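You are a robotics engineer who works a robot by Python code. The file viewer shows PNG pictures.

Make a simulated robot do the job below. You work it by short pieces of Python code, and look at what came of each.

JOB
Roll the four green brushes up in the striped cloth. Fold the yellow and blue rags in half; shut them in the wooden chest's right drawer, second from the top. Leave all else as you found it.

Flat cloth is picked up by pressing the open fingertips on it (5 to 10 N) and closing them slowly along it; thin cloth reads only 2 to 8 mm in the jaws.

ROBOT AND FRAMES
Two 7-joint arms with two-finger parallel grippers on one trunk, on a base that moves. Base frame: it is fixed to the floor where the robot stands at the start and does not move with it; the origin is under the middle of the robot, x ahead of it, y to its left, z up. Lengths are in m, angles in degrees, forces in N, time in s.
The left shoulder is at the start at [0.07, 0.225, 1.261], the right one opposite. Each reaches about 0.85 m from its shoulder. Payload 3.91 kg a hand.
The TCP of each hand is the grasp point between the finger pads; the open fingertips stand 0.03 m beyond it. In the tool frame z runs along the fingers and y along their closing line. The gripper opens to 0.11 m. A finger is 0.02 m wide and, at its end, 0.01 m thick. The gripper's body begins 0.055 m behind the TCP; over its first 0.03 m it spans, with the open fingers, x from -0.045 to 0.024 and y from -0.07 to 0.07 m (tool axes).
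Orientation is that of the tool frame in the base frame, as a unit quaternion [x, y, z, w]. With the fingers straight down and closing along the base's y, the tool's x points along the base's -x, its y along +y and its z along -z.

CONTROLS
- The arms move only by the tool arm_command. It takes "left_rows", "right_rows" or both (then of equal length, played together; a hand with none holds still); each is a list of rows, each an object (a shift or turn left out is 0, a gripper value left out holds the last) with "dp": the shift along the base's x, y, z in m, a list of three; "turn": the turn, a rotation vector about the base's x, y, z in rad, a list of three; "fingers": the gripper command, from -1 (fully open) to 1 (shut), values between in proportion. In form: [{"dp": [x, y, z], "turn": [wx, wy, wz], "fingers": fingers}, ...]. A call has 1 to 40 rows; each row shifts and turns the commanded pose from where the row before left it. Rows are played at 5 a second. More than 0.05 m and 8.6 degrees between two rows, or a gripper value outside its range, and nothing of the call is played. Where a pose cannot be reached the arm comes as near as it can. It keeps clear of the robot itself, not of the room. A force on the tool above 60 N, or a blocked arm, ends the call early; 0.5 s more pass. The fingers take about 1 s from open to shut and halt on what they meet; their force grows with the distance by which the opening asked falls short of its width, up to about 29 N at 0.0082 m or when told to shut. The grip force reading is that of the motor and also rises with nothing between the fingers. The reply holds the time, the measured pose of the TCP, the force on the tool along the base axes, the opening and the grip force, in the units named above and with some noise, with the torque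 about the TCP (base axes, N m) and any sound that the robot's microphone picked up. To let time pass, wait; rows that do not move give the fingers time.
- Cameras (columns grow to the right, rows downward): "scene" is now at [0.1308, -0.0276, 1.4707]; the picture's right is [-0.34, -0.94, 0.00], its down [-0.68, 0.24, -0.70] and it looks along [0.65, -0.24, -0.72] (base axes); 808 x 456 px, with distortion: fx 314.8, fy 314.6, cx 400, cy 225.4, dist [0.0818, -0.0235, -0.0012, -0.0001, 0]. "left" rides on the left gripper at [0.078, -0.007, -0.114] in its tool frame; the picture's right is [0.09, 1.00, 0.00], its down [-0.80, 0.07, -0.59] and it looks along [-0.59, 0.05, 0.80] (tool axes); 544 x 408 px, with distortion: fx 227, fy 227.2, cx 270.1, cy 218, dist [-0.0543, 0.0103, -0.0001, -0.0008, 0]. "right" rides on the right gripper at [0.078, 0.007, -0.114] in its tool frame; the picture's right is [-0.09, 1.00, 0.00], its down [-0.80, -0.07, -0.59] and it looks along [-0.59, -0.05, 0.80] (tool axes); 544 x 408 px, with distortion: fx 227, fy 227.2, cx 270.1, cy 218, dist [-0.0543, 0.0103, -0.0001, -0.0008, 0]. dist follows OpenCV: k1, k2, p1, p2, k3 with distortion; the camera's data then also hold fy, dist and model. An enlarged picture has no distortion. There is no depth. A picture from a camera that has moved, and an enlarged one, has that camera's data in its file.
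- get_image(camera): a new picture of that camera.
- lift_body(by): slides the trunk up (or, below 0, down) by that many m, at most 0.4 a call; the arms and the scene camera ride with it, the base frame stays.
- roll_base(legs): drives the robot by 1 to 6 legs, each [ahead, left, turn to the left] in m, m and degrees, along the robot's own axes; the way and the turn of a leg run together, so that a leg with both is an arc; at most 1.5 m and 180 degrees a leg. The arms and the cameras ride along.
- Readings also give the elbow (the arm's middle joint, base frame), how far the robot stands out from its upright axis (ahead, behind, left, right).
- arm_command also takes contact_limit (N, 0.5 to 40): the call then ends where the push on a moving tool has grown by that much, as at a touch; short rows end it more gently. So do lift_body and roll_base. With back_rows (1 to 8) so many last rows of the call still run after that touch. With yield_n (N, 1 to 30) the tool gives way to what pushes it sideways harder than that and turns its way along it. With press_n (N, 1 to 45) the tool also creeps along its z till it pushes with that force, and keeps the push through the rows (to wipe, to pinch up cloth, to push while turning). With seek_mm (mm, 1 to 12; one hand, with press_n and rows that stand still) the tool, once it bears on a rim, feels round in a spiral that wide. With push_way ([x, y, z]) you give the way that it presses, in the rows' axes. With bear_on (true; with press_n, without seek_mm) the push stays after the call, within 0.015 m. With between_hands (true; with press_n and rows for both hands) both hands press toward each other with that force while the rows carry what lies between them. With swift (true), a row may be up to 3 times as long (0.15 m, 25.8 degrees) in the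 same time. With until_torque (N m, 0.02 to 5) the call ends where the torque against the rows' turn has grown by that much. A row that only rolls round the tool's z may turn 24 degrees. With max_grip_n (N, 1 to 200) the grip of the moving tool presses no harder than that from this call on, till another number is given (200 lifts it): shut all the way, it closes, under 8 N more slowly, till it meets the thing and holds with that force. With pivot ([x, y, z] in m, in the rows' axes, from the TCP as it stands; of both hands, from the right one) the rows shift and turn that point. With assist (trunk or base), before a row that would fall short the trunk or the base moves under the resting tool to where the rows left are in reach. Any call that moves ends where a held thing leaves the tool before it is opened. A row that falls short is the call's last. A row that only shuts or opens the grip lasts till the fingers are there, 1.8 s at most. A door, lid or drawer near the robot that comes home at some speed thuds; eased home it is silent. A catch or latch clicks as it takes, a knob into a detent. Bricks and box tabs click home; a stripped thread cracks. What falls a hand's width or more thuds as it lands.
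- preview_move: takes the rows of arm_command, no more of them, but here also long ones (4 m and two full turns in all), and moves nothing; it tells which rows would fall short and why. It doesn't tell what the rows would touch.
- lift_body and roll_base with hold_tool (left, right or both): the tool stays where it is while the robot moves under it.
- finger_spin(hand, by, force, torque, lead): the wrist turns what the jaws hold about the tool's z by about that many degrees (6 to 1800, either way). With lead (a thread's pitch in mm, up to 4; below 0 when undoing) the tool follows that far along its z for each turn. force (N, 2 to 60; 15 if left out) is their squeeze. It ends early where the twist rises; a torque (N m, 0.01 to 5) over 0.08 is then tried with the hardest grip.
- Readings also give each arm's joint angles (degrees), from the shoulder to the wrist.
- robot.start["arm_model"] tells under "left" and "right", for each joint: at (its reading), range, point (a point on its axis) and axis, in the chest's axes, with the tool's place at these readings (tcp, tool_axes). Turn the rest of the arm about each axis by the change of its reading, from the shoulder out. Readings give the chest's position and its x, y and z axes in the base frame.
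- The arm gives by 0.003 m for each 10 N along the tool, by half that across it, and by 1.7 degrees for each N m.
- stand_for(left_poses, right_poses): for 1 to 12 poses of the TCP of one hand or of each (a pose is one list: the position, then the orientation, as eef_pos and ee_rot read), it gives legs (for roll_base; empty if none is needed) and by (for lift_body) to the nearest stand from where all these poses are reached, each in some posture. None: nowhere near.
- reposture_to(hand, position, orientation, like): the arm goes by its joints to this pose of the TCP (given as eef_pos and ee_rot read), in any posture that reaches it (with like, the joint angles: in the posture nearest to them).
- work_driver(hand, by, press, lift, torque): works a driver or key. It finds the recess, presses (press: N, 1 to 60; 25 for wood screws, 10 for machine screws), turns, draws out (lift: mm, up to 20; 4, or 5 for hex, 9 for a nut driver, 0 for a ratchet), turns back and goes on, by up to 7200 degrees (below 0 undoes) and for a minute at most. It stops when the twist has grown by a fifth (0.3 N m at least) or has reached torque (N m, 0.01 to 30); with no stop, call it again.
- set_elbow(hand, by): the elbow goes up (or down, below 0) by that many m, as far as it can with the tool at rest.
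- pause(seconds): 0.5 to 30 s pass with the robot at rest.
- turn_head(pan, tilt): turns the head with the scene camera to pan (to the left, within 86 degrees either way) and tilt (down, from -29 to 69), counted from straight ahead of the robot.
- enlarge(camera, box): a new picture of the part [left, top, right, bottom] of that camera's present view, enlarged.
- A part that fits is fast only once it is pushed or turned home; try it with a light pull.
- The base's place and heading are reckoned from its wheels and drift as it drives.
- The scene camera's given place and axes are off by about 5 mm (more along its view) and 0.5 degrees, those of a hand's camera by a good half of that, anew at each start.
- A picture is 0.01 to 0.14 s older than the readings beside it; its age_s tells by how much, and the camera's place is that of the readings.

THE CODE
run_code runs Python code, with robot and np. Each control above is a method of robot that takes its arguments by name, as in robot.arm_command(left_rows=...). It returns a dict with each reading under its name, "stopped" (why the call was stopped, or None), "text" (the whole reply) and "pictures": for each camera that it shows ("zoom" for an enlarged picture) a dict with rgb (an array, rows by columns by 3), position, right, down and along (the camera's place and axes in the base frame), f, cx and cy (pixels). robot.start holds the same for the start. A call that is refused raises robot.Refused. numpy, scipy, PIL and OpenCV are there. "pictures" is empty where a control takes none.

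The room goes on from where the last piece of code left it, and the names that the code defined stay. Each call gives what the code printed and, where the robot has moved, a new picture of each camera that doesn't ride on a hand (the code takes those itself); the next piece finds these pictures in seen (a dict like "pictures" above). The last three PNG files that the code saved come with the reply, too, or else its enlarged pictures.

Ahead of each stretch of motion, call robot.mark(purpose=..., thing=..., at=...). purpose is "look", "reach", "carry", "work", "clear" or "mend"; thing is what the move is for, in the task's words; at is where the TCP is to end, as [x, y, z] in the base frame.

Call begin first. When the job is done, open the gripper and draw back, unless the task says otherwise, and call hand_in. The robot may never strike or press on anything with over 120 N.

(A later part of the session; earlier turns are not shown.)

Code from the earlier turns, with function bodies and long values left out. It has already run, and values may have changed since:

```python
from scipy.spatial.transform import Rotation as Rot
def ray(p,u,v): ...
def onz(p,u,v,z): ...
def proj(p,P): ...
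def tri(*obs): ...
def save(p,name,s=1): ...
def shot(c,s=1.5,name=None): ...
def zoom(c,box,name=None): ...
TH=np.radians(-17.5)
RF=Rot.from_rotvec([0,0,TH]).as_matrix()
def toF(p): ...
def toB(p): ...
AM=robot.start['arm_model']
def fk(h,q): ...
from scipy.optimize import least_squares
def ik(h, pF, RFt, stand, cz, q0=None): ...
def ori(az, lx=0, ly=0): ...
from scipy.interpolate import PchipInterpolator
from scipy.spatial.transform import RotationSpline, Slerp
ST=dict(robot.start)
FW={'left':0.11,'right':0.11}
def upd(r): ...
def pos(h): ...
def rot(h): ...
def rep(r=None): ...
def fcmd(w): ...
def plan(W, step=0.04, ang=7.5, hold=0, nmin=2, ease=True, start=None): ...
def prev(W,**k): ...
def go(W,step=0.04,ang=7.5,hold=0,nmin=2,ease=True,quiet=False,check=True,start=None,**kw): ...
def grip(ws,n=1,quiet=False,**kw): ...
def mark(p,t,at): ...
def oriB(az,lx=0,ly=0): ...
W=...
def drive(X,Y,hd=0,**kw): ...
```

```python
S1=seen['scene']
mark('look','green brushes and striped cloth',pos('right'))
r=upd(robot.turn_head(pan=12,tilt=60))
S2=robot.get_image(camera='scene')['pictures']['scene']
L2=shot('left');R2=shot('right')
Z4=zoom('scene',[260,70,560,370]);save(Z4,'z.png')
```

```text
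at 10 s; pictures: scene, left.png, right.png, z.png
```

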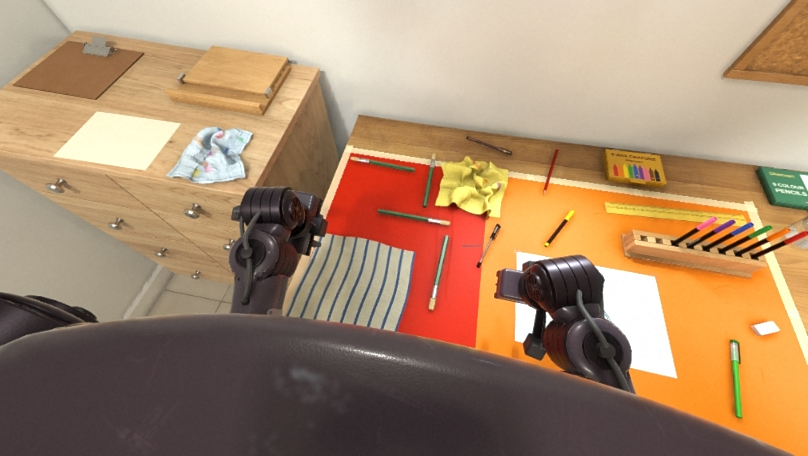

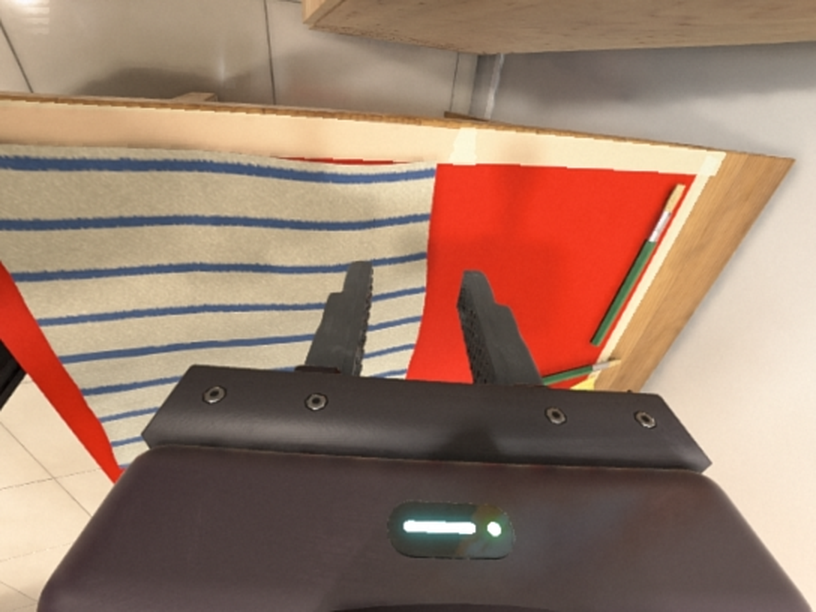

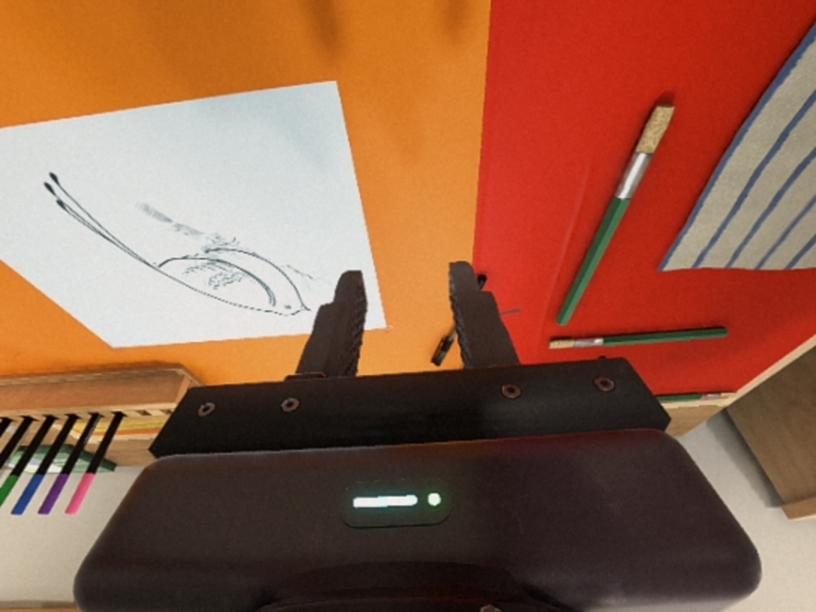

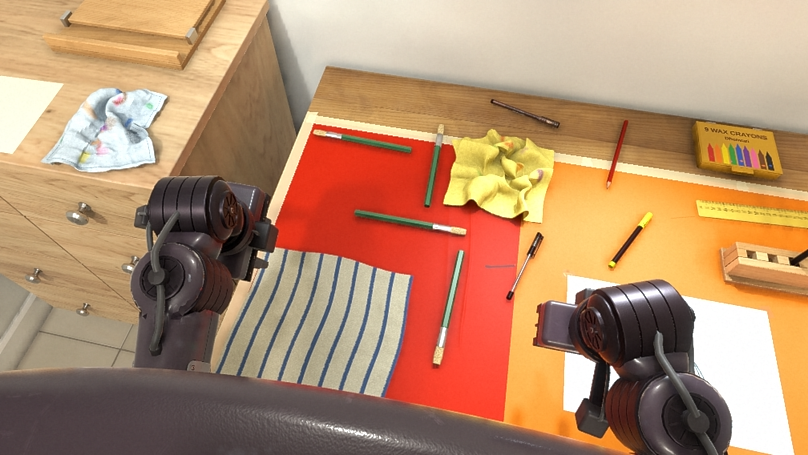

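```python
def T(name,*obs):
    X,e=tri(*obs);print(name,toF(X),e);return toF(X)
def F(p,u,v,z): return toF(onz(p,u,v,z))
k=1.5
T('b4 tip',(Z4,436,367),(R2,665/k,105/k));T('b4 end',(Z4,461,251),(R2,561/k,322/k))
T('b3 tip',(Z4,466,233),(R2,550/k,344/k));T('b3 end',(Z4,355,212),(R2,726/k,331/k))
T('b1 tip',(Z4,313,132),(L2,681/k,185/k));T('b1 end',(Z4,411,149),(L2,595/k,344/k))
T('b2 tip',(Z4,442,124),(L2,620/k,361/k))
T('cloth FR',(Z4,412,276),(R2,660/k,270/k))
T('paper',(Z4,567,275),(R2,386/k,328/k))
T('table BL',(Z4,328,67),(L2,794/k,159/k))
for n,(u,v) in {'b4 tip':(436,367),'b4 end':(461,251),'b3 tip':(466,233),'b3 end':(355,212),'b1 tip':(313,132),'b1 end':(411,149),'b2 tip':(442,124),'b2 end':(427,206),'cFR':(412,276)}.items(): print(n,F(Z4,u,v,0.752))
# finger tips as the hand cameras should see them
for p,h in ((L2,'left'),(R2,'right')):
    Rt=Rot.from_quat(ST[h+'_ee_rot']).as_matrix();t=np.array(ST[h+'_eef_pos']);w=ST[h+'_width']/2
    print(h,proj(p,[t+Rt@np.array([x,y,0.03]) for y in (-w,w) for x in (0.01,0,-0.01)])*1.5)
a=zoom('left',[200,150,360,270]);b=zoom('right',[190,150,350,270])
```

```text
b4 tip [ 0.5265 -0.183   0.7582] [0.004, 0.004]
b4 end [ 0.7147 -0.1916  0.7597] [0.0002, 0.0002]
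b3 tip [ 0.7482 -0.1946  0.7616] [0.0002, 0.0002]
b3 end [ 0.7522 -0.006   0.7582] [0.0002, 0.0002]
b1 tip [0.9069 0.1164 0.7666] [0.006, 0.006]
b1 end [ 0.909  -0.0707  0.7622] [0.0052, 0.0052]
b2 tip [ 0.9819 -0.1161  0.7618] [0.0058, 0.0058]
cloth FR [ 0.657  -0.1229  0.7565] [0.0011, 0.0011]
paper [ 0.7072 -0.359   0.7588] [0.0011, 0.0011]
table BL [1.0925 0.1431 0.7561] [0.0078, 0.0078]
b4 tip [ 0.524  -0.1827  0.752 ]
b4 end [ 0.7188 -0.1919  0.752 ]
b3 tip [ 0.7542 -0.1953  0.752 ]
b3 end [ 0.7557 -0.0046  0.752 ]
b1 tip [0.9131 0.1168 0.752 ]
b1 end [ 0.9114 -0.0721  0.752 ]
b2 tip [ 0.984  -0.1185  0.752 ]
b2 end [ 0.7935 -0.1227  0.752 ]
cFR [ 0.6581 -0.1222  0.752 ]
left [[363.5007 256.8831]
 [363.1496 276.2473]
 [362.8342 294.2882]
 [450.4865 263.9784]
 [447.0795 282.8456]
 [443.8906 300.4386]]
right [[361.2088 265.852 ]
 [364.6386 284.7413]
 [367.8439 302.348 ]
 [447.719  258.7708]
 [448.0937 278.1526]
 [448.4274 296.203 ]]
at 10 s; pictures: 068_zoom.png, 069_zoom.png
```

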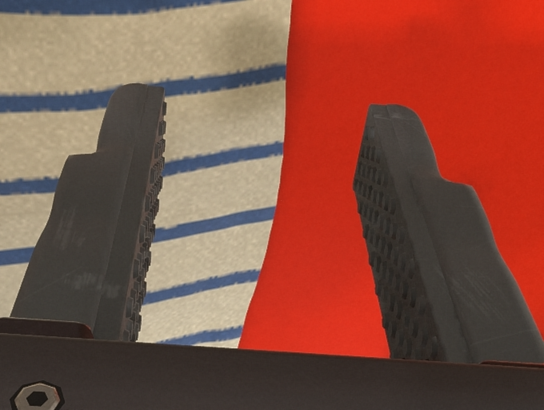

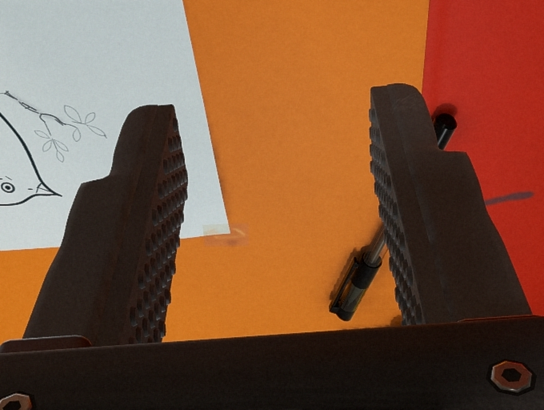

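```python
oR4=ori(177.3,15);oL3=ori(90.5)
def tcp_for(tip,R,d=0.03): return np.array(tip,float)-d*R[:,2]
gL=np.array([0.753,-0.085,0.752]);gR=np.array([0.612,-0.187,0.752])
W={'left':[([0.70,0.0,0.86],ori(90,8),0.04),(tcp_for(gL,oL3)+[0,0,0.035],oL3,0.04)],
   'right':[([0.58,-0.24,0.855],oR4,0.04),(tcp_for(gR,oR4)+[0,0,0.035],oR4,0.04)]}
if prev(W):
    mark('reach','green brushes',tcp_for(gL,oL3))
    go(W,max_grip_n=10)
    L3=shot('left');R3=shot('right')
```

```text
7 rows: every row is in reach
left F [ 0.7531 -0.0853  0.8174] z [-0.  0. -1.] f [-0.4  0.7  0.9] w 0.0403 g 0.1 q [21.0, -6.0, -16.7, 74.7, 4.2, -96.5, -76.0]
right F [ 0.6043 -0.187   0.816 ] z [ 0.25 -0.   -0.97] f [ 0.3  0.5 -0.5] w 0.0399 g 0.1 q [2.5, 13.3, -46.5, 106.7, 4.1, -88.7, 46.7]
t 11.5 base [ 0.2118 -0.168 ] 0.2 cz 1.2599
   left joints allow a turn about the tool's z of: [170.0, -70.0] | right joints allow a turn about the tool's z of: [190.0, -290.0]
at 11 s; pictures: scene, left.png, right.png
```

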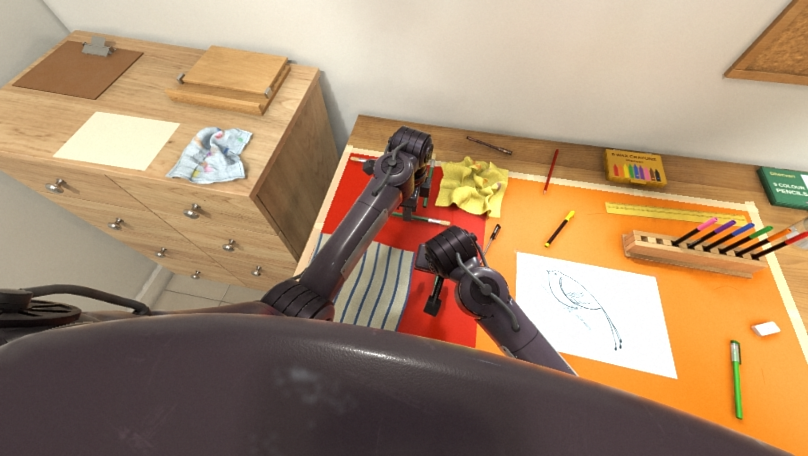

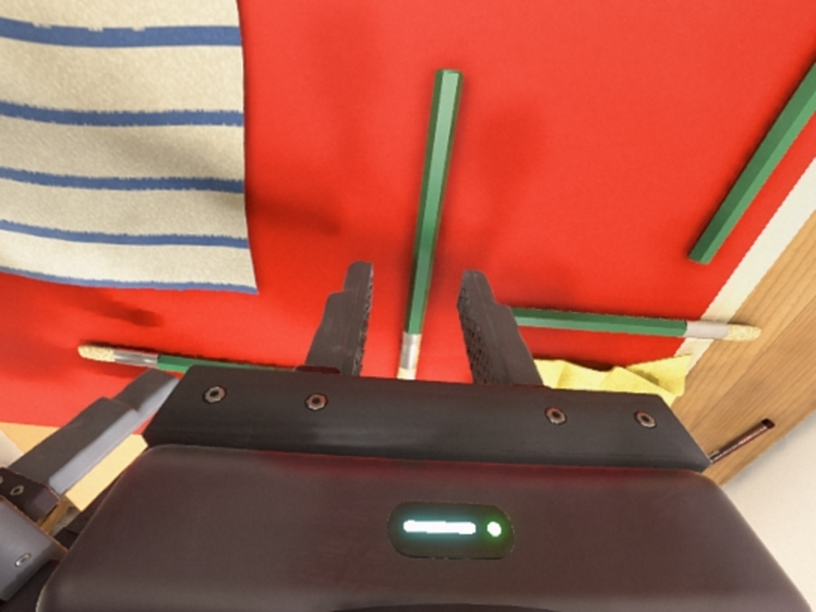

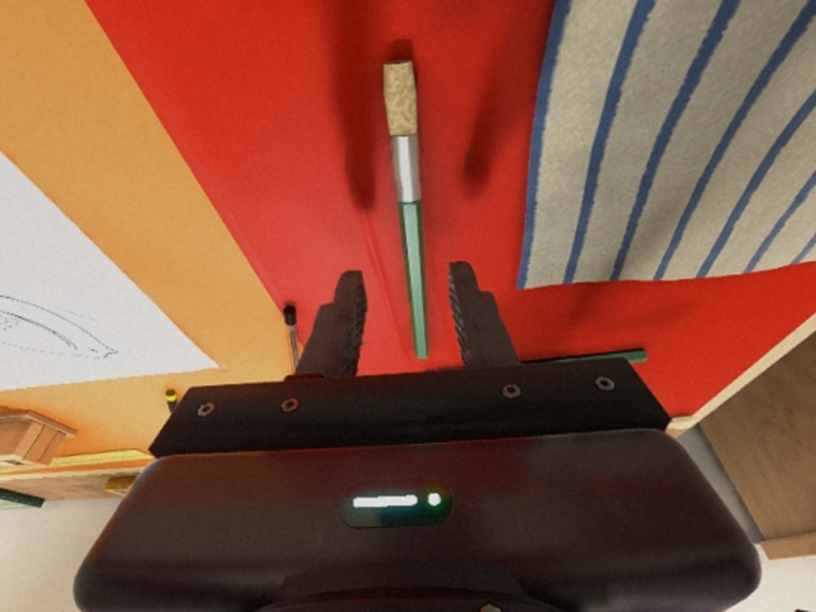

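```python
def corr(p,c):
    # c: 6 numbers in camera axes (shift, rotation vector)
    A=np.stack([p['right'],p['down'],p['along']],1);q=dict(p)
    q['position']=np.array(p['position'])+A@c[:3];B=A@Rot.from_rotvec(c[3:]).as_matrix()
    q['right'],q['down'],q['along']=B[:,0],B[:,1],B[:,2];return q
def h15(u,v): return ((u+0.5)/1.5-0.5,(v+0.5)/1.5-0.5)
feat={'cFR':[('s',Z4,412,276),('r',R2,660,270),('l',L3,258,293),('r',R3,517,290)],
'b4t':[('s',Z4,436,366),('r',R2,665,105),('l',L3,79,350),('r',R3,398,63)],
'b4f':[('s',Z4,443,331),('r',R2,623,199),('l',L3,159,358),('r',R3,410,202)],
'b3e':[('s',Z4,355,212),('r',R2,726,331),('l',L3,449,71),('r',R3,647,354)],
'b1e':[('s',Z4,411,149),('l',L2,595,344),('l',L3,699,262)],
'b2t':[('s',Z4,442,124),('l',L2,620,361),('l',L3,761,333)],
'pap':[('s',Z4,567,275),('r',R2,386,328),('r',R3,220,370)],
'b1t':[('s',Z4,313,132),('l',L2,681,185)],
'tBL':[('s',Z4,328,67),('l',L2,794,159)],
'b4e':[('s',Z4,461,251),('r',R2,561,322),('r',R3,422,357)],
'b3t':[('s',Z4,466,233),('r',R2,550,344)]}
# gripper features in tool frame, seen by the nominal camera
def toolcam(p,h):
    Rt=Rot.from_quat(ST[h+'_ee_rot']).as_matrix();t=np.array(ST[h+'_eef_pos']);q=dict(p)
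    q['position']=Rt.T@(p['position']-t)
    for k in('right','down','along'): q[k]=Rt.T@p[k]
    return q
TC={'l':toolcam(L3,'left'),'r':toolcam(R3,'right')}
tips={'l':[(-.02,373,262),(.02,464,271),(-.055,295,256),(.055,538,277)],'r':[(-.02,361,271),(.02,450,262),(-.055,291,277),(.055,524,256)]}
scr={'l':[(215,395),(316,402),(555,415),(645,420)],'r':[(206,409),(290,405),(511,391),(603,384)]}
names=list(feat)
def res(x):
    C={'s':x[0:6],'l':x[6:12],'r':x[12:18]};r=[]
    r+=list(C['s']/np.array([.005,.005,.007,.009,.009,.009]))
    for k in 'lr': r+=list(C[k]/np.array([.003,.003,.004,.005,.005,.005]))
    tx,tz,sx,sz,y1,y2=x[18:24];r+=[(tx-.008)/.002,(tz-.0295)/.001,(sx-.024)/.01,(sz+.055)/.02]
    for k in 'lr':
        q=corr(TC[k],C[k])
        for y,u,v in tips[k]: r+=list((proj(q,[tx,y,tz])[0]-h15(u,v))/1.0)
        for y,(u,v) in zip((-y2,-y1,y1,y2),scr[k]): r+=list((proj(q,[sx,y,sz])[0]-h15(u,v))/3.0)
    for i,n in enumerate(names):
        P=x[24+3*i:27+3*i]
        for k,p,u,v in feat[n]:
            uv=(u,v) if k=='s' else h15(u,v)
            r+=list((proj(corr(p,C[k]),P)[0]-uv)/1.0)
    return np.array(r)
x0=np.r_[np.zeros(18),.008,.03,.024,-.055,.03,.055,np.concatenate([onz(feat[n][0][1],*feat[n][0][2:],0.755) for n in names])]
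s=least_squares(res,x0,loss='soft_l1',x_scale=0.01);x=s.x
CAL={'scene':x[0:6],'left':x[6:12],'right':x[12:18]}
print(CAL,x[18:24],np.sqrt(np.mean(s.fun**2)),np.abs(s.fun).max())
for i,n in enumerate(names): print(n,toF(x[24+3*i:27+3*i]))
```

```text
{'scene': array([ 0.0005, -0.0012,  0.0024,  0.0054, -0.0032, -0.0014]), 'left': array([-0.0048, -0.0021,  0.0045, -0.0001,  0.0004, -0.007 ]), 'right': array([-0.0002, -0.0004, -0.0032, -0.0006, -0.0019,  0.0086])} [ 0.0093  0.0291  0.0239 -0.0642  0.0245  0.0446] 0.6356468732916283 2.628133934397738
cFR [ 0.6627 -0.1198  0.7537]
b4t [ 0.5309 -0.1781  0.756 ]
b4f [ 0.5871 -0.1807  0.7569]
b3e [ 0.7567 -0.0027  0.7585]
b1e [ 0.911  -0.07    0.7574]
b2t [ 0.988  -0.114   0.7552]
pap [ 0.7177 -0.3602  0.7502]
b1t [0.9149 0.1191 0.7576]
tBL [1.109  0.149  0.7446]
b4e [ 0.7218 -0.1887  0.7567]
b3t [ 0.7569 -0.1914  0.7571]
at 11 s; pictures: none, as the robot has not moved
```

```python
def shot(c,s=1.5,name=None,sv=True):
    p=corr(robot.get_image(camera=c)['pictures'][c],CAL[c])
    if sv: save(p,name or (c+'.png'),s)
    return p
def zoom(c,box,name=None):
    p=corr(robot.enlarge(camera=c,box=box)['pictures']['zoom'],CAL[c])
    if name: save(p,name)
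    return p
def Fh(p,u,v,z): return toF(onz(p,*h15(u,v),z))
gL=np.array([0.7567,-0.088,0.750]);gR=np.array([0.620,-0.183,0.752])
oR4=ori(177,15)
go({'left':[(tcp_for(gL,oL3)+[0,0,0.010],oL3,0.034)],'right':[(tcp_for(gR,oR4)+[0,0,0.013],oR4,0.034)]},step=0.02,quiet=True)
r=go({'left':[(tcp_for(gL,oL3)+[0,0,-0.004],oL3)],'right':[(tcp_for(gR,oR4)+[0,0,0.0],oR4)]},step=0.002,ease=False,contact_limit=5)
```

```text
STOPPED stopped in row 7 (left hand): the force on the tool changed by as much as was asked; the commanded pose now lies on the row's line, as far along as the tool got
left F [ 0.7569 -0.0889  0.7804] z [ 0. -0. -1.] f [0.2 0.7 0.7] w 0.0339 g 0.1 q [21.5, -6.6, -16.3, 67.9, 3.5, -90.0, -75.6]
right F [ 0.6119 -0.1836  0.7826] z [ 0.26  0.   -0.97] f [ 0.9 -0.3 -1.9] w 0.0339 g 0.1 q [3.2, 12.5, -47.2, 100.5, 4.5, -83.1, 47.0]
t 14.7 base [ 0.2119 -0.168 ] 0.2 cz 1.2598
   left joints allow a turn about the tool's z of: [240.0, -40.0] | right joints allow a turn about the tool's z of: [150.0, -360.0] | stopped in row 7 (left hand): the force on the tool changed by as much as was asked; the commanded pose now lies on the row's line, as far along as the tool got
at 15 s; pictures: scene
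```

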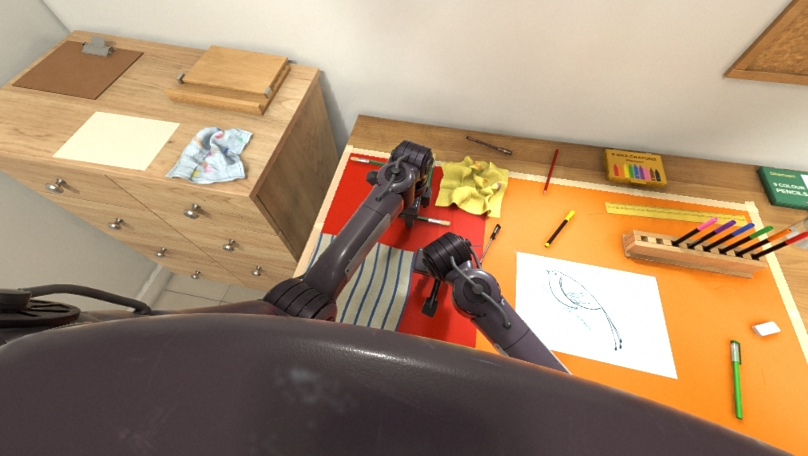

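```python
grip({'left':0,'right':0},max_grip_n=10)
L4=shot('left');R4=shot('right')
```

```text
left F [ 0.7565 -0.0883  0.7805] z [ 0.   -0.01 -1.  ] f [1.2 0.2 2.4] w 0.0109 g 12.1 q [21.4, -6.7, -15.9, 67.9, 3.3, -90.0, -75.7]
right F [ 0.6119 -0.183   0.783 ] z [ 0.26  0.   -0.97] f [-0.9 -3.5 -1. ] w 0.0109 g 11.0 q [3.1, 12.4, -47.0, 100.4, 4.4, -83.1, 46.9]
t 17.0 base [ 0.2118 -0.168 ] 0.2 cz 1.2599
   left joints allow a turn about the tool's z of: [240.0, -40.0] | right joints allow a turn about the tool's z of: [150.0, -360.0]
at 17 s; pictures: scene, left.png, right.png
```

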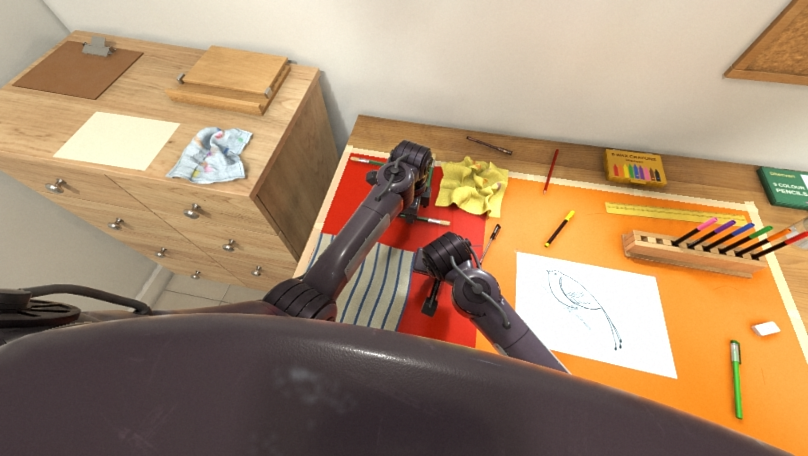

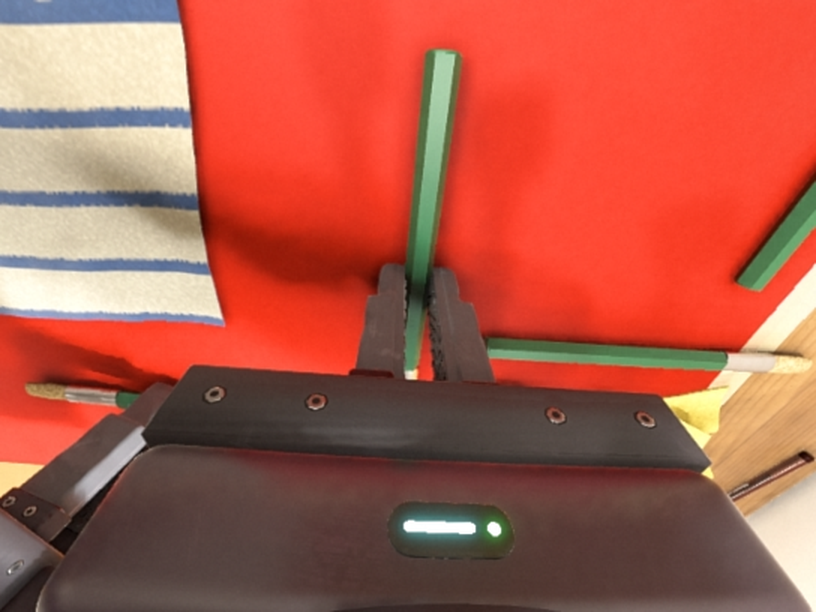

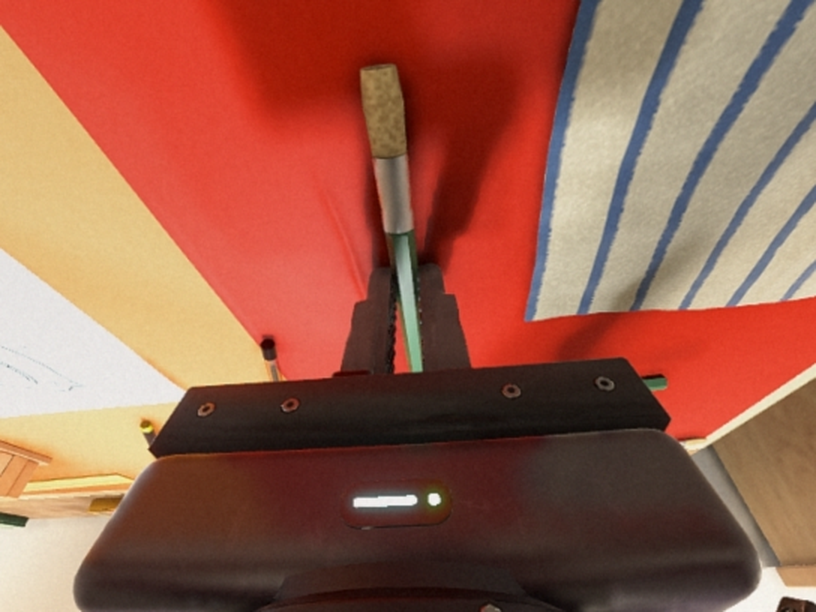

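```python
L2c=corr(L2,CAL['left'])
for uv in [(437,165),(427,270),(410,370),(300,160),(150,150),(0,145),(0,262),(60,360),(120,465)]: print(uv,Fh(L2c,*uv,0.753))
for uv in [(178,0),(190,120),(200,210),(224,325),(0,316)]: print(uv,Fh(L4,*uv,0.753))
oRp=Rot.from_rotvec([0,0,np.radians(93)]).as_matrix()@oR4
oLp=ori(90)
W={'left':[([0.748,-0.08,0.806],None),([0.66,-0.02,0.815],oLp),([0.59,0.010,0.803],oLp),([0.584,0.012,0.7845],oLp)],
   'right':[([0.608,-0.19,0.812],Rot.from_rotvec([0,0,np.radians(8)]).as_matrix()@oR4),([0.59,-0.22,0.83],Rot.from_rotvec([0,0,np.radians(50)]).as_matrix()@oR4),([0.575,-0.225,0.83],Rot.from_rotvec([0,0,np.radians(82)]).as_matrix()@oR4),([0.571,-0.215,0.83],oRp)]}
if prev(W,step=[0.02,0.04,0.03,0.008]):
    mark('carry','green brush',[0.584,0.012,0.7845])
    go(W,step=[0.02,0.04,0.03,0.008])
    L5=shot('left')
```

```text
(437, 165) [0.6668 0.1244 0.753 ]
(427, 270) [0.6705 0.0478 0.753 ]
(410, 370) [ 0.6681 -0.0588  0.753 ]
(300, 160) [0.5805 0.1252 0.753 ]
(150, 150) [0.5073 0.1292 0.753 ]
(0, 145) [0.4483 0.1306 0.753 ]
(0, 262) [0.4221 0.0748 0.753 ]
(60, 360) [0.4201 0.0062 0.753 ]
(120, 465) [ 0.4125 -0.1106  0.753 ]
(178, 0) [0.6733 0.0028 0.753 ]
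(190, 120) [ 0.669  -0.0296  0.753 ]
(200, 210) [ 0.6649 -0.0621  0.753 ]
(224, 325) [ 0.6624 -0.1207  0.753 ]
(0, 316) [ 0.5433 -0.1273  0.753 ]
15 rows: every row is in reach
left F [0.5847 0.0125 0.7847] z [-0.  0. -1.] f [-0.4  0.9  0.4] w 0.0109 g 11.8 q [-14.4, 2.2, -8.0, 109.6, -0.3, -94.9, -81.0]
right F [ 0.5702 -0.2161  0.8294] z [-0.01  0.26 -0.97] f [ 0.7 -0.3 -2.3] w 0.0109 g 11.4 q [-14.9, -8.3, -19.9, 112.8, 14.1, -97.7, -86.9]
t 22.4 base [ 0.2119 -0.168 ] 0.2 cz 1.2595
   left joints allow a turn about the tool's z of: [130.0, -70.0] | right joints allow a turn about the tool's z of: [60.0, 0.0]
at 22 s; pictures: scene, left.png
```

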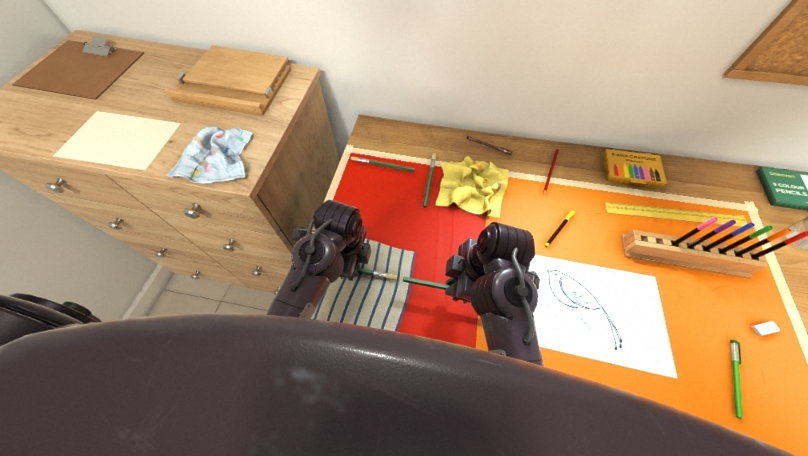

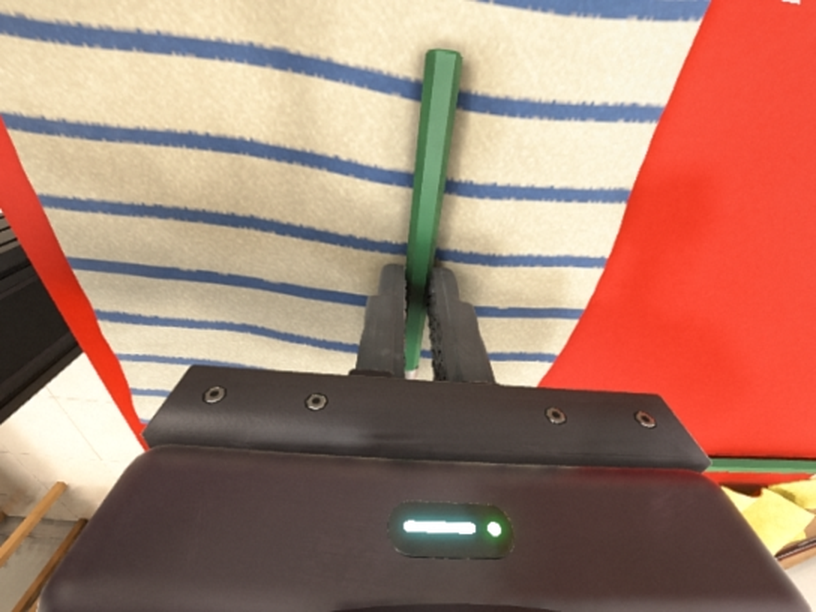

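```python
mark('carry','green brush',[0.571,-0.011,0.796])
go({'left':[(pos('left')+[0,0,-0.001],oLp,0.024)]},hold=2,quiet=True)
oL1=ori(89,5)
W={'left':[([0.590,0.013,0.815],oLp,0.03),([0.70,0.045,0.865],ori(90,5),0.04),([0.85,0.04,0.885],oL1),([0.905,0.033,0.885],oL1)],
   'right':[([0.571,-0.214,0.83],oRp),([0.571,-0.18,0.828],oRp),([0.571,-0.045,0.818],oRp),([0.571,-0.011,0.804],oRp)]}
if prev(W,step=[0.02,0.04,0.04,0.02]):
    go(W,step=[0.02,0.04,0.04,0.02])
    R5=shot('right',2);L6=shot('left')
```

```text
13 rows: right hand would fall short: row 8, 9, 10, 11, 12, 13 (row 8: the arm would meet the robot's body; short by 0.042 m and 0.0 degrees; the last pose is in reach with the trunk moved by -0.25 m; with assist the robot looks for a place from which the rows are in reach)
at 23 s; pictures: scene
```

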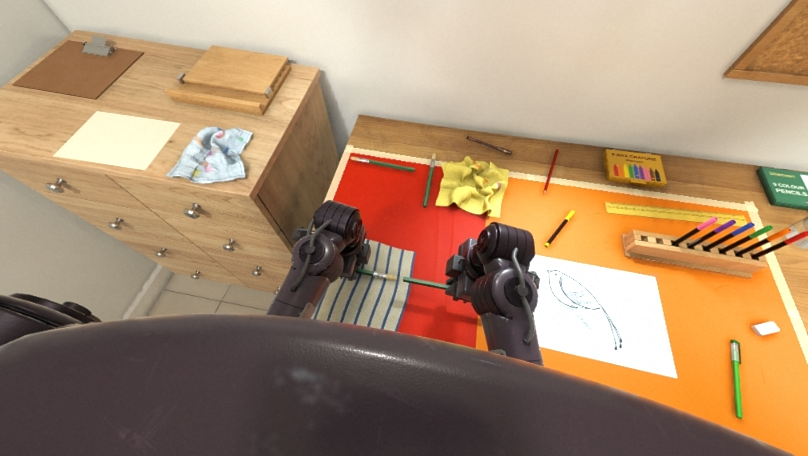

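```python
W={'left':[([0.590,0.013,0.815],oLp,0.03),([0.70,0.045,0.865],ori(90,5),0.04),([0.85,0.04,0.885],oL1),([0.905,0.033,0.885],oL1)],
   'right':[([0.571,-0.215,0.83],oRp),([0.571,-0.20,0.828],oRp),([0.571,-0.16,0.824],oRp),([0.571,-0.14,0.822],oRp)]}
go(W,step=[0.02,0.045,0.045,0.04])
W={'right':[([0.571,-0.045,0.816],oRp),([0.571,-0.011,0.804],oRp)]}
go(W,step=[0.04,0.02])
R5=shot('right',2);L6=shot('left')
```

```text
left F [0.9054 0.0327 0.8839] z [ 0.09 -0.   -1.  ] f [-0.7  0.7 -0.1] w 0.0388 g 0.0 q [50.0, -1.3, -1.3, 42.1, -3.7, -86.8, -85.7]
right F [ 0.5714 -0.1398  0.8222] z [-0.01  0.26 -0.96] f [-0.5 -2.5 -1.3] w 0.0109 g 11.2 q [-8.2, -7.7, -34.5, 104.0, 31.4, -94.2, -87.8]
t 26.9 base [ 0.2118 -0.168 ] 0.2 cz 1.2598
   left joints allow a turn about the tool's z of: [130.0, -310.0] | right joints allow a turn about the tool's z of: [70.0, -10.0]
Traceback (most recent call last):
  File "code19", line 6, in <module>
    go(W,step=[0.04,0.02])
    ~~^^^^^^^^^^^^^^^^^^^^
  File "code8", line 58, in go
    if 'every row is in reach' not in t: raise RuntimeError('not moved: '+t)
                                         ^^^^^^^^^^^^^^^^^^^^^^^^^^^^^^^^^^^
RuntimeError: not moved: right hand would fall short: row 1, 2, 3, 4, 5, 6 (row 1: the arm would meet the robot's body; short by 0.019 m and 0.0 degrees; another posture of the arm reaches the last pose; with assist the robot looks for a place from which the rows are in reach)
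at 27 s; pictures: scene
```

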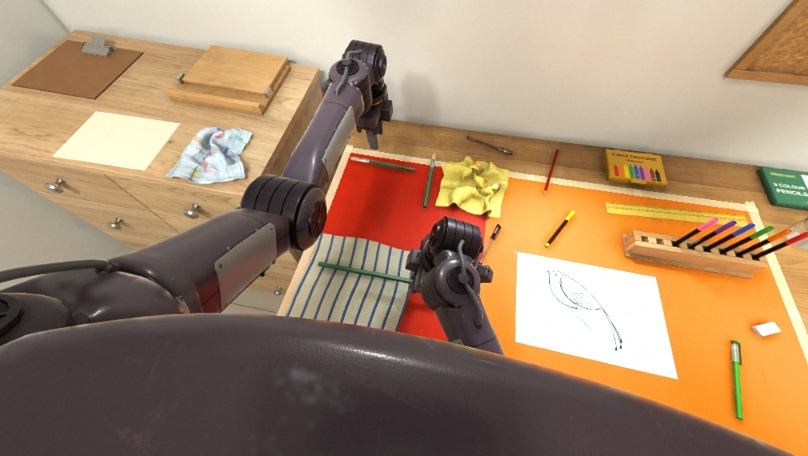

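```python
print(ST['right_elbow'],toF(ST['right_elbow']))
for d in ([0,0.01,0],[0,0.03,0],[0.03,0.02,0],[0.06,0.04,0],[0,0.02,-0.02],[0,0.02,0.02],[-0.02,0,0],[0,0,-0.02]):
    r=robot.preview_move(right_rows=[{'dp':toB(d).tolist()}]);print(d,r['text'][:150])
def stand():
    x,y,h=ST['robot x, y, heading'];q=toF([x,y,0]);return (q[0],q[1],h-np.degrees(TH))
def selfmotion(h,p,R,cz=None,st=None,q5s=range(-80,81,20),q0=None):
    st=st or stand();cz=cz or ST['chest position'][2]
    Rs=Rot.from_rotvec([0,0,np.radians(st[2])]).as_matrix();pp=Rs.T@(np.array(p)-np.array([st[0],st[1],cz]));RR=Rs.T@R
    rg=np.array(AM[h]['range']);q0=np.array(ST[h+'_joint angles'] if q0 is None else q0,float)
    for q5 in q5s:
        def f(q):
            a,b,_=fk(h,q);return np.r_[(a-pp)*10,Rot.from_matrix(b@RR.T).as_rotvec()*2,(q[4]-q5)*0.01]
        s=least_squares(f,np.clip(q0,rg[:,0]+2,rg[:,1]-2),bounds=(rg[:,0]+1,rg[:,1]-1))
        if s.cost<1e-5: print('  ',s.x.round(),'elbow(chest)',fk(h,s.x)[2][3].round(3))
selfmotion('right',[0.571,-0.011,0.80],oRp,q5s=range(0,84,10))
print('now');selfmotion('right',pos('right'),oRp,q5s=range(20,84,10))
```

```text
[0.141, -0.404, 0.965] [ 0.256  -0.3429  0.965 ]
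[0, 0.01, 0] every row is in reach
[0, 0.03, 0] right hand would fall short: row 1 (row 1: the arm would meet the robot's body; short by 0.026 m and 0.0 degrees; another posture of the arm reaches t
[0.03, 0.02, 0] right hand would fall short: row 1 (row 1: the arm would meet the robot's body; short by 0.035 m and 0.0 degrees; another posture of the arm reaches t
[0.06, 0.04, 0] right hand would fall short: row 1 (row 1: the arm would meet the robot's body; short by 0.071 m and 0.0 degrees; another posture of the arm reaches t
[0, 0.02, -0.02] right hand would fall short: row 1 (row 1: the arm would meet the robot's body; short by 0.026 m and 0.0 degrees; another posture of the arm reaches t
[0, 0.02, 0.02] every row is in reach
[-0.02, 0, 0] every row is in reach
[0, 0, -0.02] right hand would fall short: row 1 (row 1: the arm would meet the robot's body; short by 0.017 m and 0.0 degrees; another posture of the arm reaches t
   [  1. -16. -40.  83.  -0. -85. -50.] elbow(chest) [ 0.089 -0.128 -0.284]
   [  1. -17. -41.  83.  10. -85. -59.] elbow(chest) [ 0.086 -0.124 -0.282]
   [  0. -18. -42.  82.  20. -85. -68.] elbow(chest) [ 0.085 -0.118 -0.28 ]
   [  0. -20. -43.  81.  30. -84. -77.] elbow(chest) [ 0.085 -0.111 -0.277]
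   [  0. -22. -43.  79.  40. -83. -86.] elbow(chest) [ 0.085 -0.101 -0.273]
now
   [ -9.  -9. -31. 104.  20. -94. -80.] elbow(chest) [ 0.039 -0.17  -0.294]
   [ -8.  -8. -34. 103.  30. -94. -87.] elbow(chest) [ 0.046 -0.172 -0.295]
   [ -6.  -8. -36. 102.  40. -95. -95.] elbow(chest) [ 0.054 -0.174 -0.296]
   [  -4.   -7.  -38.  101.   50.  -96. -102.] elbow(chest) [ 0.063 -0.176 -0.296]
   [  -2.   -7.  -41.   99.   60.  -96. -109.] elbow(chest) [ 0.074 -0.177 -0.296]
   [   1.   -6.  -43.   97.   70.  -98. -116.] elbow(chest) [ 0.087 -0.178 -0.296]
   [   4.   -6.  -45.   95.   80. -100. -123.] elbow(chest) [ 0.102 -0.182 -0.295]
at 27 s; pictures: scene
```

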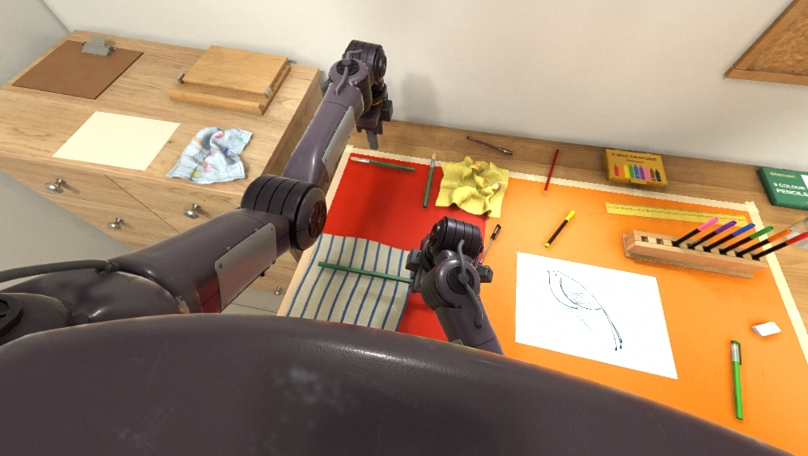

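```python
def pv(h,p,R):
    rows,_=plan({h:[(p,R)]});t=robot.preview_move(**rows)['text']
    i=t.find('(row');return 'ok' if 'every row' in t else t[i:i+200]
Rz=lambda a:Rot.from_rotvec([0,0,np.radians(a)]).as_matrix()
Rx=lambda a:Rot.from_rotvec([np.radians(a),0,0]).as_matrix()
Ry=lambda a:Rot.from_rotvec([0,np.radians(a),0]).as_matrix()
tgt=[0.571,-0.011,0.804]
for n,R in {'same':oRp,'lean10':Rx(-5)@oRp,'lean5':Rx(-10)@oRp,'lean0':Rx(-15)@oRp,'lean-8':Rx(-23)@oRp,'lean20':Rx(5)@oRp,'z+20':Rz(20)@oRp,'z-20':Rz(-20)@oRp,'fwd10':Ry(-10)@oRp,'fwd20':Ry(-20)@oRp,'back10':Ry(10)@oRp}.items(): print(n,pv('right',tgt,R))
def toq(R): return Rot.from_matrix(RF@R).as_quat().tolist()
print(robot.stand_for(right_poses=[toB(tgt).tolist()+toq(oRp)])['text'])
```

```text
same (row 1: the arm would meet the robot's body; short by 0.015 m and 0.0 degrees; another posture of the arm reaches the last pose; with assist the robot looks for a place from which the rows are in reac
lean10 (row 1: the arm would meet the robot's body; short by 0.009 m and 0.0 degrees; another posture of the arm reaches the last pose; with assist the robot looks for a place from which the rows are in reac
lean5 (row 2: the arm would meet the robot's body; short by 0.018 m and 1.0 degrees; another posture of the arm reaches the last pose; with assist the robot looks for a place from which the rows are in reac
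lean0 (row 3: the arm would meet the robot's body; short by 0.031 m and 4.0 degrees; the last pose is in reach with the trunk moved by -0.35 m; with assist the robot looks for a place from which the rows ar
lean-8 (row 3: the arm would meet the robot's body; short by 0.019 m and 3.0 degrees; no clear posture reaches the last pose from here; it does with the base 0.071 m ahead and 0.071 to the left; it does with
lean20 (row 1: the arm would meet the robot's body; short by 0.016 m and 1.0 degrees; another posture of the arm reaches the last pose; with assist the robot looks for a place from which the rows are in reac
z+20 (row 1: the arm would meet the robot's body; short by 0.016 m and 2.0 degrees; another posture of the arm reaches the last pose; with assist the robot looks for a place from which the rows are in reac
z-20 (row 1: the arm would meet the robot's body; short by 0.012 m and 2.0 degrees; another posture of the arm reaches the last pose; with assist the robot looks for a place from which the rows are in reac
fwd10 (row 1: the arm would meet the robot's body; short by 0.009 m and 1.0 degrees; another posture of the arm reaches the last pose; with assist the robot looks for a place from which the rows are in reac
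fwd20 ok
back10 (row 1: the arm would meet the robot's body; short by 0.016 m and 1.0 degrees; another posture of the arm reaches the last pose; with assist the robot looks for a place from which the rows are in reac
legs: []
by: 0.0
at 27 s; pictures: scene
```

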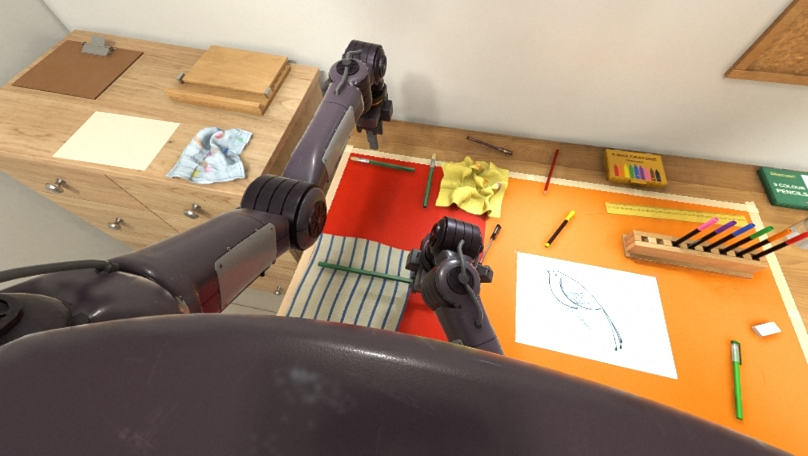

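```python
def pvs(h,w,**k):
    rows,_=plan({h:w},**k);t=robot.preview_move(**rows)['text']
    return 'ok' if 'every row' in t else t[10:220]
for a in (8,12,16,20):
  for y in (-0.11,-0.08,-0.05):
    for b in (0,5):
      print(a,y,b,pvs('right',[([0.571,y,0.82],Ry(-a)@oRp),([0.571,-0.011,0.804],Ry(-b)@oRp),([0.571,-0.011,0.795],Ry(-b)@oRp)])[:130])
```

```text
8 -0.11 0  would fall short: row 3 (row 3: the arm would meet the robot's body; short by 0.021 m and 1.0 degrees; another posture of the arm
8 -0.11 5  would fall short: row 3 (row 3: the arm would meet the robot's body; short by 0.017 m and 0.0 degrees; another posture of the arm
8 -0.08 0  would fall short: row 3 (row 3: the arm would meet the robot's body; short by 0.043 m and 3.0 degrees; another posture of the arm
8 -0.08 5  would fall short: row 3 (row 3: the arm would meet the robot's body; short by 0.043 m and 1.0 degrees; another posture of the arm
8 -0.05 0  would fall short: row 1, 2, 3, 4, 5 (row 1: the arm would meet the robot's body; short by 0.008 m and 1.0 degrees; another postur
8 -0.05 5  would fall short: row 1, 2, 3, 4, 5 (row 1: the arm would meet the robot's body; short by 0.008 m and 1.0 degrees; another postur
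12 -0.11 0  would fall short: row 4 (row 4: the arm would meet the robot's body; short by 0.042 m and 4.0 degrees; another posture of the arm
12 -0.11 5  would fall short: row 4 (row 4: the arm would meet the robot's body; short by 0.035 m and 2.0 degrees; another posture of the arm
12 -0.08 0  would fall short: row 3 (row 3: the arm would meet the robot's body; short by 0.029 m and 2.0 degrees; another posture of the arm
12 -0.08 5  would fall short: row 3 (row 3: the arm would meet the robot's body; short by 0.025 m and 1.0 degrees; another posture of the arm
12 -0.05 0  would fall short: row 4 (row 4: the arm would meet the robot's body; short by 0.027 m and 5.0 degrees; another posture of the arm
12 -0.05 5  would fall short: row 4 (row 4: the arm would meet the robot's body; short by 0.039 m and 6.0 degrees; another posture of the arm
16 -0.11 0  would fall short: row 5 (row 5: the arm would meet the robot's body; short by 0.037 m and 4.0 degrees; another posture of the arm
16 -0.11 5  would fall short: row 5 (row 5: the arm would meet the robot's body; short by 0.03 m and 2.0 degrees; another posture of the arm 
16 -0.08 0  would fall short: row 4 (row 4: the arm would meet the robot's body; short by 0.025 m and 5.0 degrees; another posture of the arm
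16 -0.08 5  would fall short: row 4 (row 4: the arm would meet the robot's body; short by 0.016 m and 2.0 degrees; another posture of the arm
16 -0.05 0  would fall short: row 4 (row 4: the arm would meet the robot's body; short by 0.023 m and 7.0 degrees; another posture of the arm
16 -0.05 5  would fall short: row 4 (row 4: the arm would meet the robot's body; short by 0.018 m and 2.0 degrees; another posture of the arm
20 -0.11 0  would fall short: row 5 (row 5: the arm would meet the robot's body; short by 0.022 m and 3.0 degrees; another posture of the arm
20 -0.11 5  would fall short: row 5 (row 5: the arm would meet the robot's body; short by 0.018 m and 2.0 degrees; another posture of the arm
20 -0.08 0  would fall short: row 5 (row 5: the arm would meet the robot's body; short by 0.025 m and 6.0 degrees; another posture of the arm
20 -0.08 5  would fall short: row 4 (row 4: the arm would meet the robot's body; short by 0.006 m and 1.0 degrees; another posture of the arm
20 -0.05 0  would fall short: row 4 (row 4: the arm would meet the robot's body; short by 0.005 m and 1.0 degrees; another posture of the arm
20 -0.05 5  would fall short: row 4 (row 4: the arm would meet the robot's body; short by 0.013 m and 3.0 degrees; another posture of the arm
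at 27 s; pictures: scene
```

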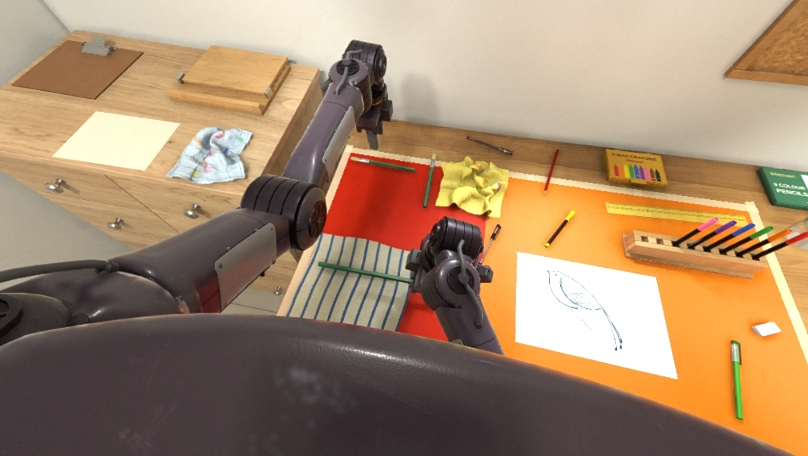

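```python
rng=np.random.default_rng(0)
def allik(h,p,R,cz=None,st=None,n=40):
    st=st or stand();cz=cz or ST['chest position'][2]
    Rs=Rot.from_rotvec([0,0,np.radians(st[2])]).as_matrix();pp=Rs.T@(np.array(p)-np.array([st[0],st[1],cz]));RR=Rs.T@R
    rg=np.array(AM[h]['range']);out=[]
    for i in range(n):
        q0=rng.uniform(rg[:,0]+2,rg[:,1]-2)
        def f(q):
            a,b,_=fk(h,q);return np.r_[(a-pp)*10,Rot.from_matrix(b@RR.T).as_rotvec()*2]
        s=least_squares(f,q0,bounds=(rg[:,0]+1,rg[:,1]-1),x_scale=30,max_nfev=40)
        if s.cost<1e-6: out.append(s.x)
    return sorted(out,key=lambda q:q[1])
for q in allik('right',[0.571,-0.011,0.80],oRp,n=60): print(q.round(),fk('right',q)[2][3].round(2))
```

```text
[  0. -20. -43.  81.  32. -84. -78.] [ 0.08 -0.11 -0.28]
[  0. -18. -42.  82.  18. -85. -66.] [ 0.09 -0.12 -0.28]
[  83.  -11. -124.   79.  -42.   -1.   92.] [ 0.36 -0.15 -0.05]
[ 20. -11. -42.  72. -70. -72.  24.] [ 0.18 -0.16 -0.27]
[ 26.  -8. -49.  71. -73. -65.  34.] [ 0.21 -0.17 -0.26]
[  69.   -4. -106.   76.  -56.  -13.   77.] [ 0.34 -0.18 -0.11]
[ 40.  -3. -68.  71. -73. -46.  50.] [ 0.27 -0.19 -0.22]
[ 41.  -3. -70.  71. -72. -44.  52.] [ 0.27 -0.19 -0.22]
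[ 63.  -3. -99.  75. -60. -19.  71.] [ 0.33 -0.19 -0.14]
[ 62.  -3. -98.  75. -61. -20.  71.] [ 0.33 -0.19 -0.14]
[ 57.  -2. -92.  74. -64. -25.  66.] [ 0.32 -0.19 -0.16]
[ 57.  -2. -90.  74. -65. -26.  65.] [ 0.32 -0.2  -0.16]
[ 49.  -2. -80.  72. -69. -35.  58.] [ 0.29 -0.2  -0.19]
[ 50.  -2. -81.  72. -68. -34.  59.] [ 0.3  -0.2  -0.19]
[ 53.  -2. -85.  73. -67. -30.  62.] [ 0.31 -0.2  -0.18]
[ 52.  -2. -84.  73. -67. -31.  61.] [ 0.3  -0.2  -0.18]
at 27 s; pictures: none, as the robot has not moved
```

```python
cR=oR4.T@(np.array([0.626,-0.1833,0.7552])-np.array([0.6119,-0.183,0.783]));print(cR)
oRq=Ry(-20)@oRp
tR=np.array([0.5712,0.003,0.7635])-oRq@cR;print(tR)
w=[(tR+[0,-0.03,0.022],oRq),(tR+[0,0,0.008],oRq)]
print(pvs('right',w+[(tR,oRq)],step=[0.035,0.015,0.004]))
go({'right':w},step=[0.035,0.015])
R5=shot('right',2);L6=shot('left')
```

```text
[-0.0064  0.      0.0305]
[ 0.5621 -0.0111  0.7898]
 would fall short: row 6 (row 6: the arm would meet the robot's body; short by 0.009 m and 0.0 degrees; another posture of the arm reaches the last pose; with assist the robot looks for a place from which the r
Traceback (most recent call last):
  File "code24", line 7, in <module>
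    go({'right':w},step=[0.035,0.015])
    ~~^^^^^^^^^^^^^^^^^^^^^^^^^^^^^^^^
  File "code8", line 58, in go
    if 'every row is in reach' not in t: raise RuntimeError('not moved: '+t)
                                         ^^^^^^^^^^^^^^^^^^^^^^^^^^^^^^^^^^^
RuntimeError: not moved: right hand would fall short: row 6 (row 6: the arm would meet the robot's body; short by 0.012 m and 0.0 degrees; another posture of the arm reaches the last pose; with assist the robot looks for a place from which the rows are in reach)
at 27 s; pictures: scene
```

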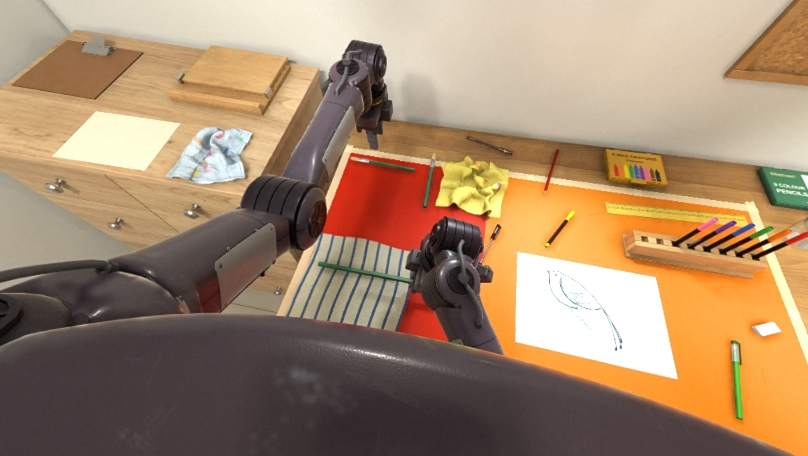

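```python
for a in (20,23,26,30):
  for dy in (0,-0.005):
    oRq=Ry(-a)@oRp
    tR=np.array([0.5712,0.003+dy,0.7635])-oRq@cR
    for w in ([(tR+[0,-0.01,0.02],oRq),(tR+[0,0,0.008],oRq),(tR,oRq)],[(tR+[0,-0.06,0.028],oRq),(tR+[0,0,0.008],oRq),(tR,oRq)]):
        print(a,dy,pvs('right',w,step=[0.035,0.02,0.004])[:110])
```

```text
20 0 ok
20 0  would fall short: row 6 (row 6: the arm would meet the robot's body; short by 0.008 m and 0.0 degrees; anothe
20 -0.005 ok
20 -0.005 ok
23 0 ok
23 0  would fall short: row 7 (row 7: the arm would meet the robot's body; short by 0.006 m and 0.0 degrees; anothe
23 -0.005 ok
23 -0.005 ok
26 0 ok
26 0 ok
26 -0.005 ok
26 -0.005 ok
30 0 ok
30 0 ok
30 -0.005 ok
30 -0.005 ok
at 27 s; pictures: scene
```

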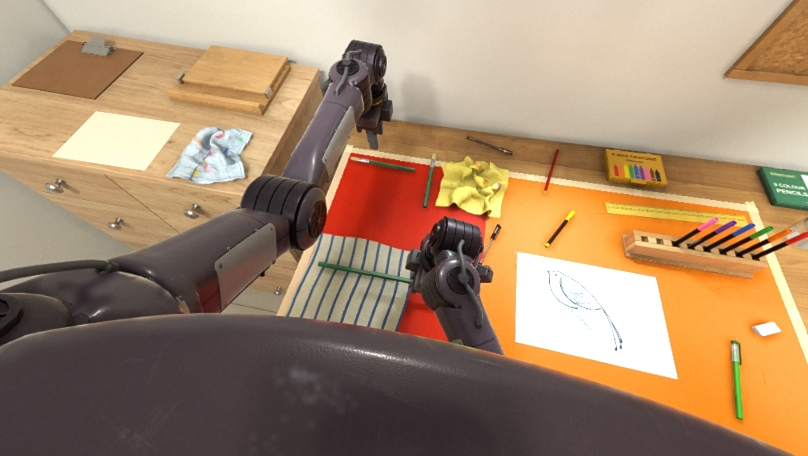

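```python
oRq=Ry(-22)@oRp
tR=np.array([0.5712,0.000,0.7640])-oRq@cR
go({'right':[(tR+[0,-0.01,0.02],oRq),(tR+[0,0,0.006],oRq)]},step=[0.035,0.015])
R5=shot('right',2);L6=shot('left')
S3=zoom('scene',[290,210,450,330],'z.png')
```

```text
left F [0.9052 0.0326 0.8841] z [ 0.09 -0.   -1.  ] f [-0.1  0.7 -0.1] w 0.0388 g 0.1 q [50.0, -1.3, -1.3, 42.2, -3.7, -86.8, -85.7]
right F [ 0.5612 -0.0135  0.7961] z [ 0.35  0.26 -0.9 ] f [ 0.1 -2.  -2.3] w 0.0109 g 11.1 q [-1.3, -6.8, -61.1, 89.4, 38.6, -65.9, -72.1]
t 28.6 base [ 0.2119 -0.168 ] 0.2 cz 1.2602
   right joints allow a turn about the tool's z of: [0.0, -270.0]
at 29 s; pictures: scene, right.png, left.png, z.png
```

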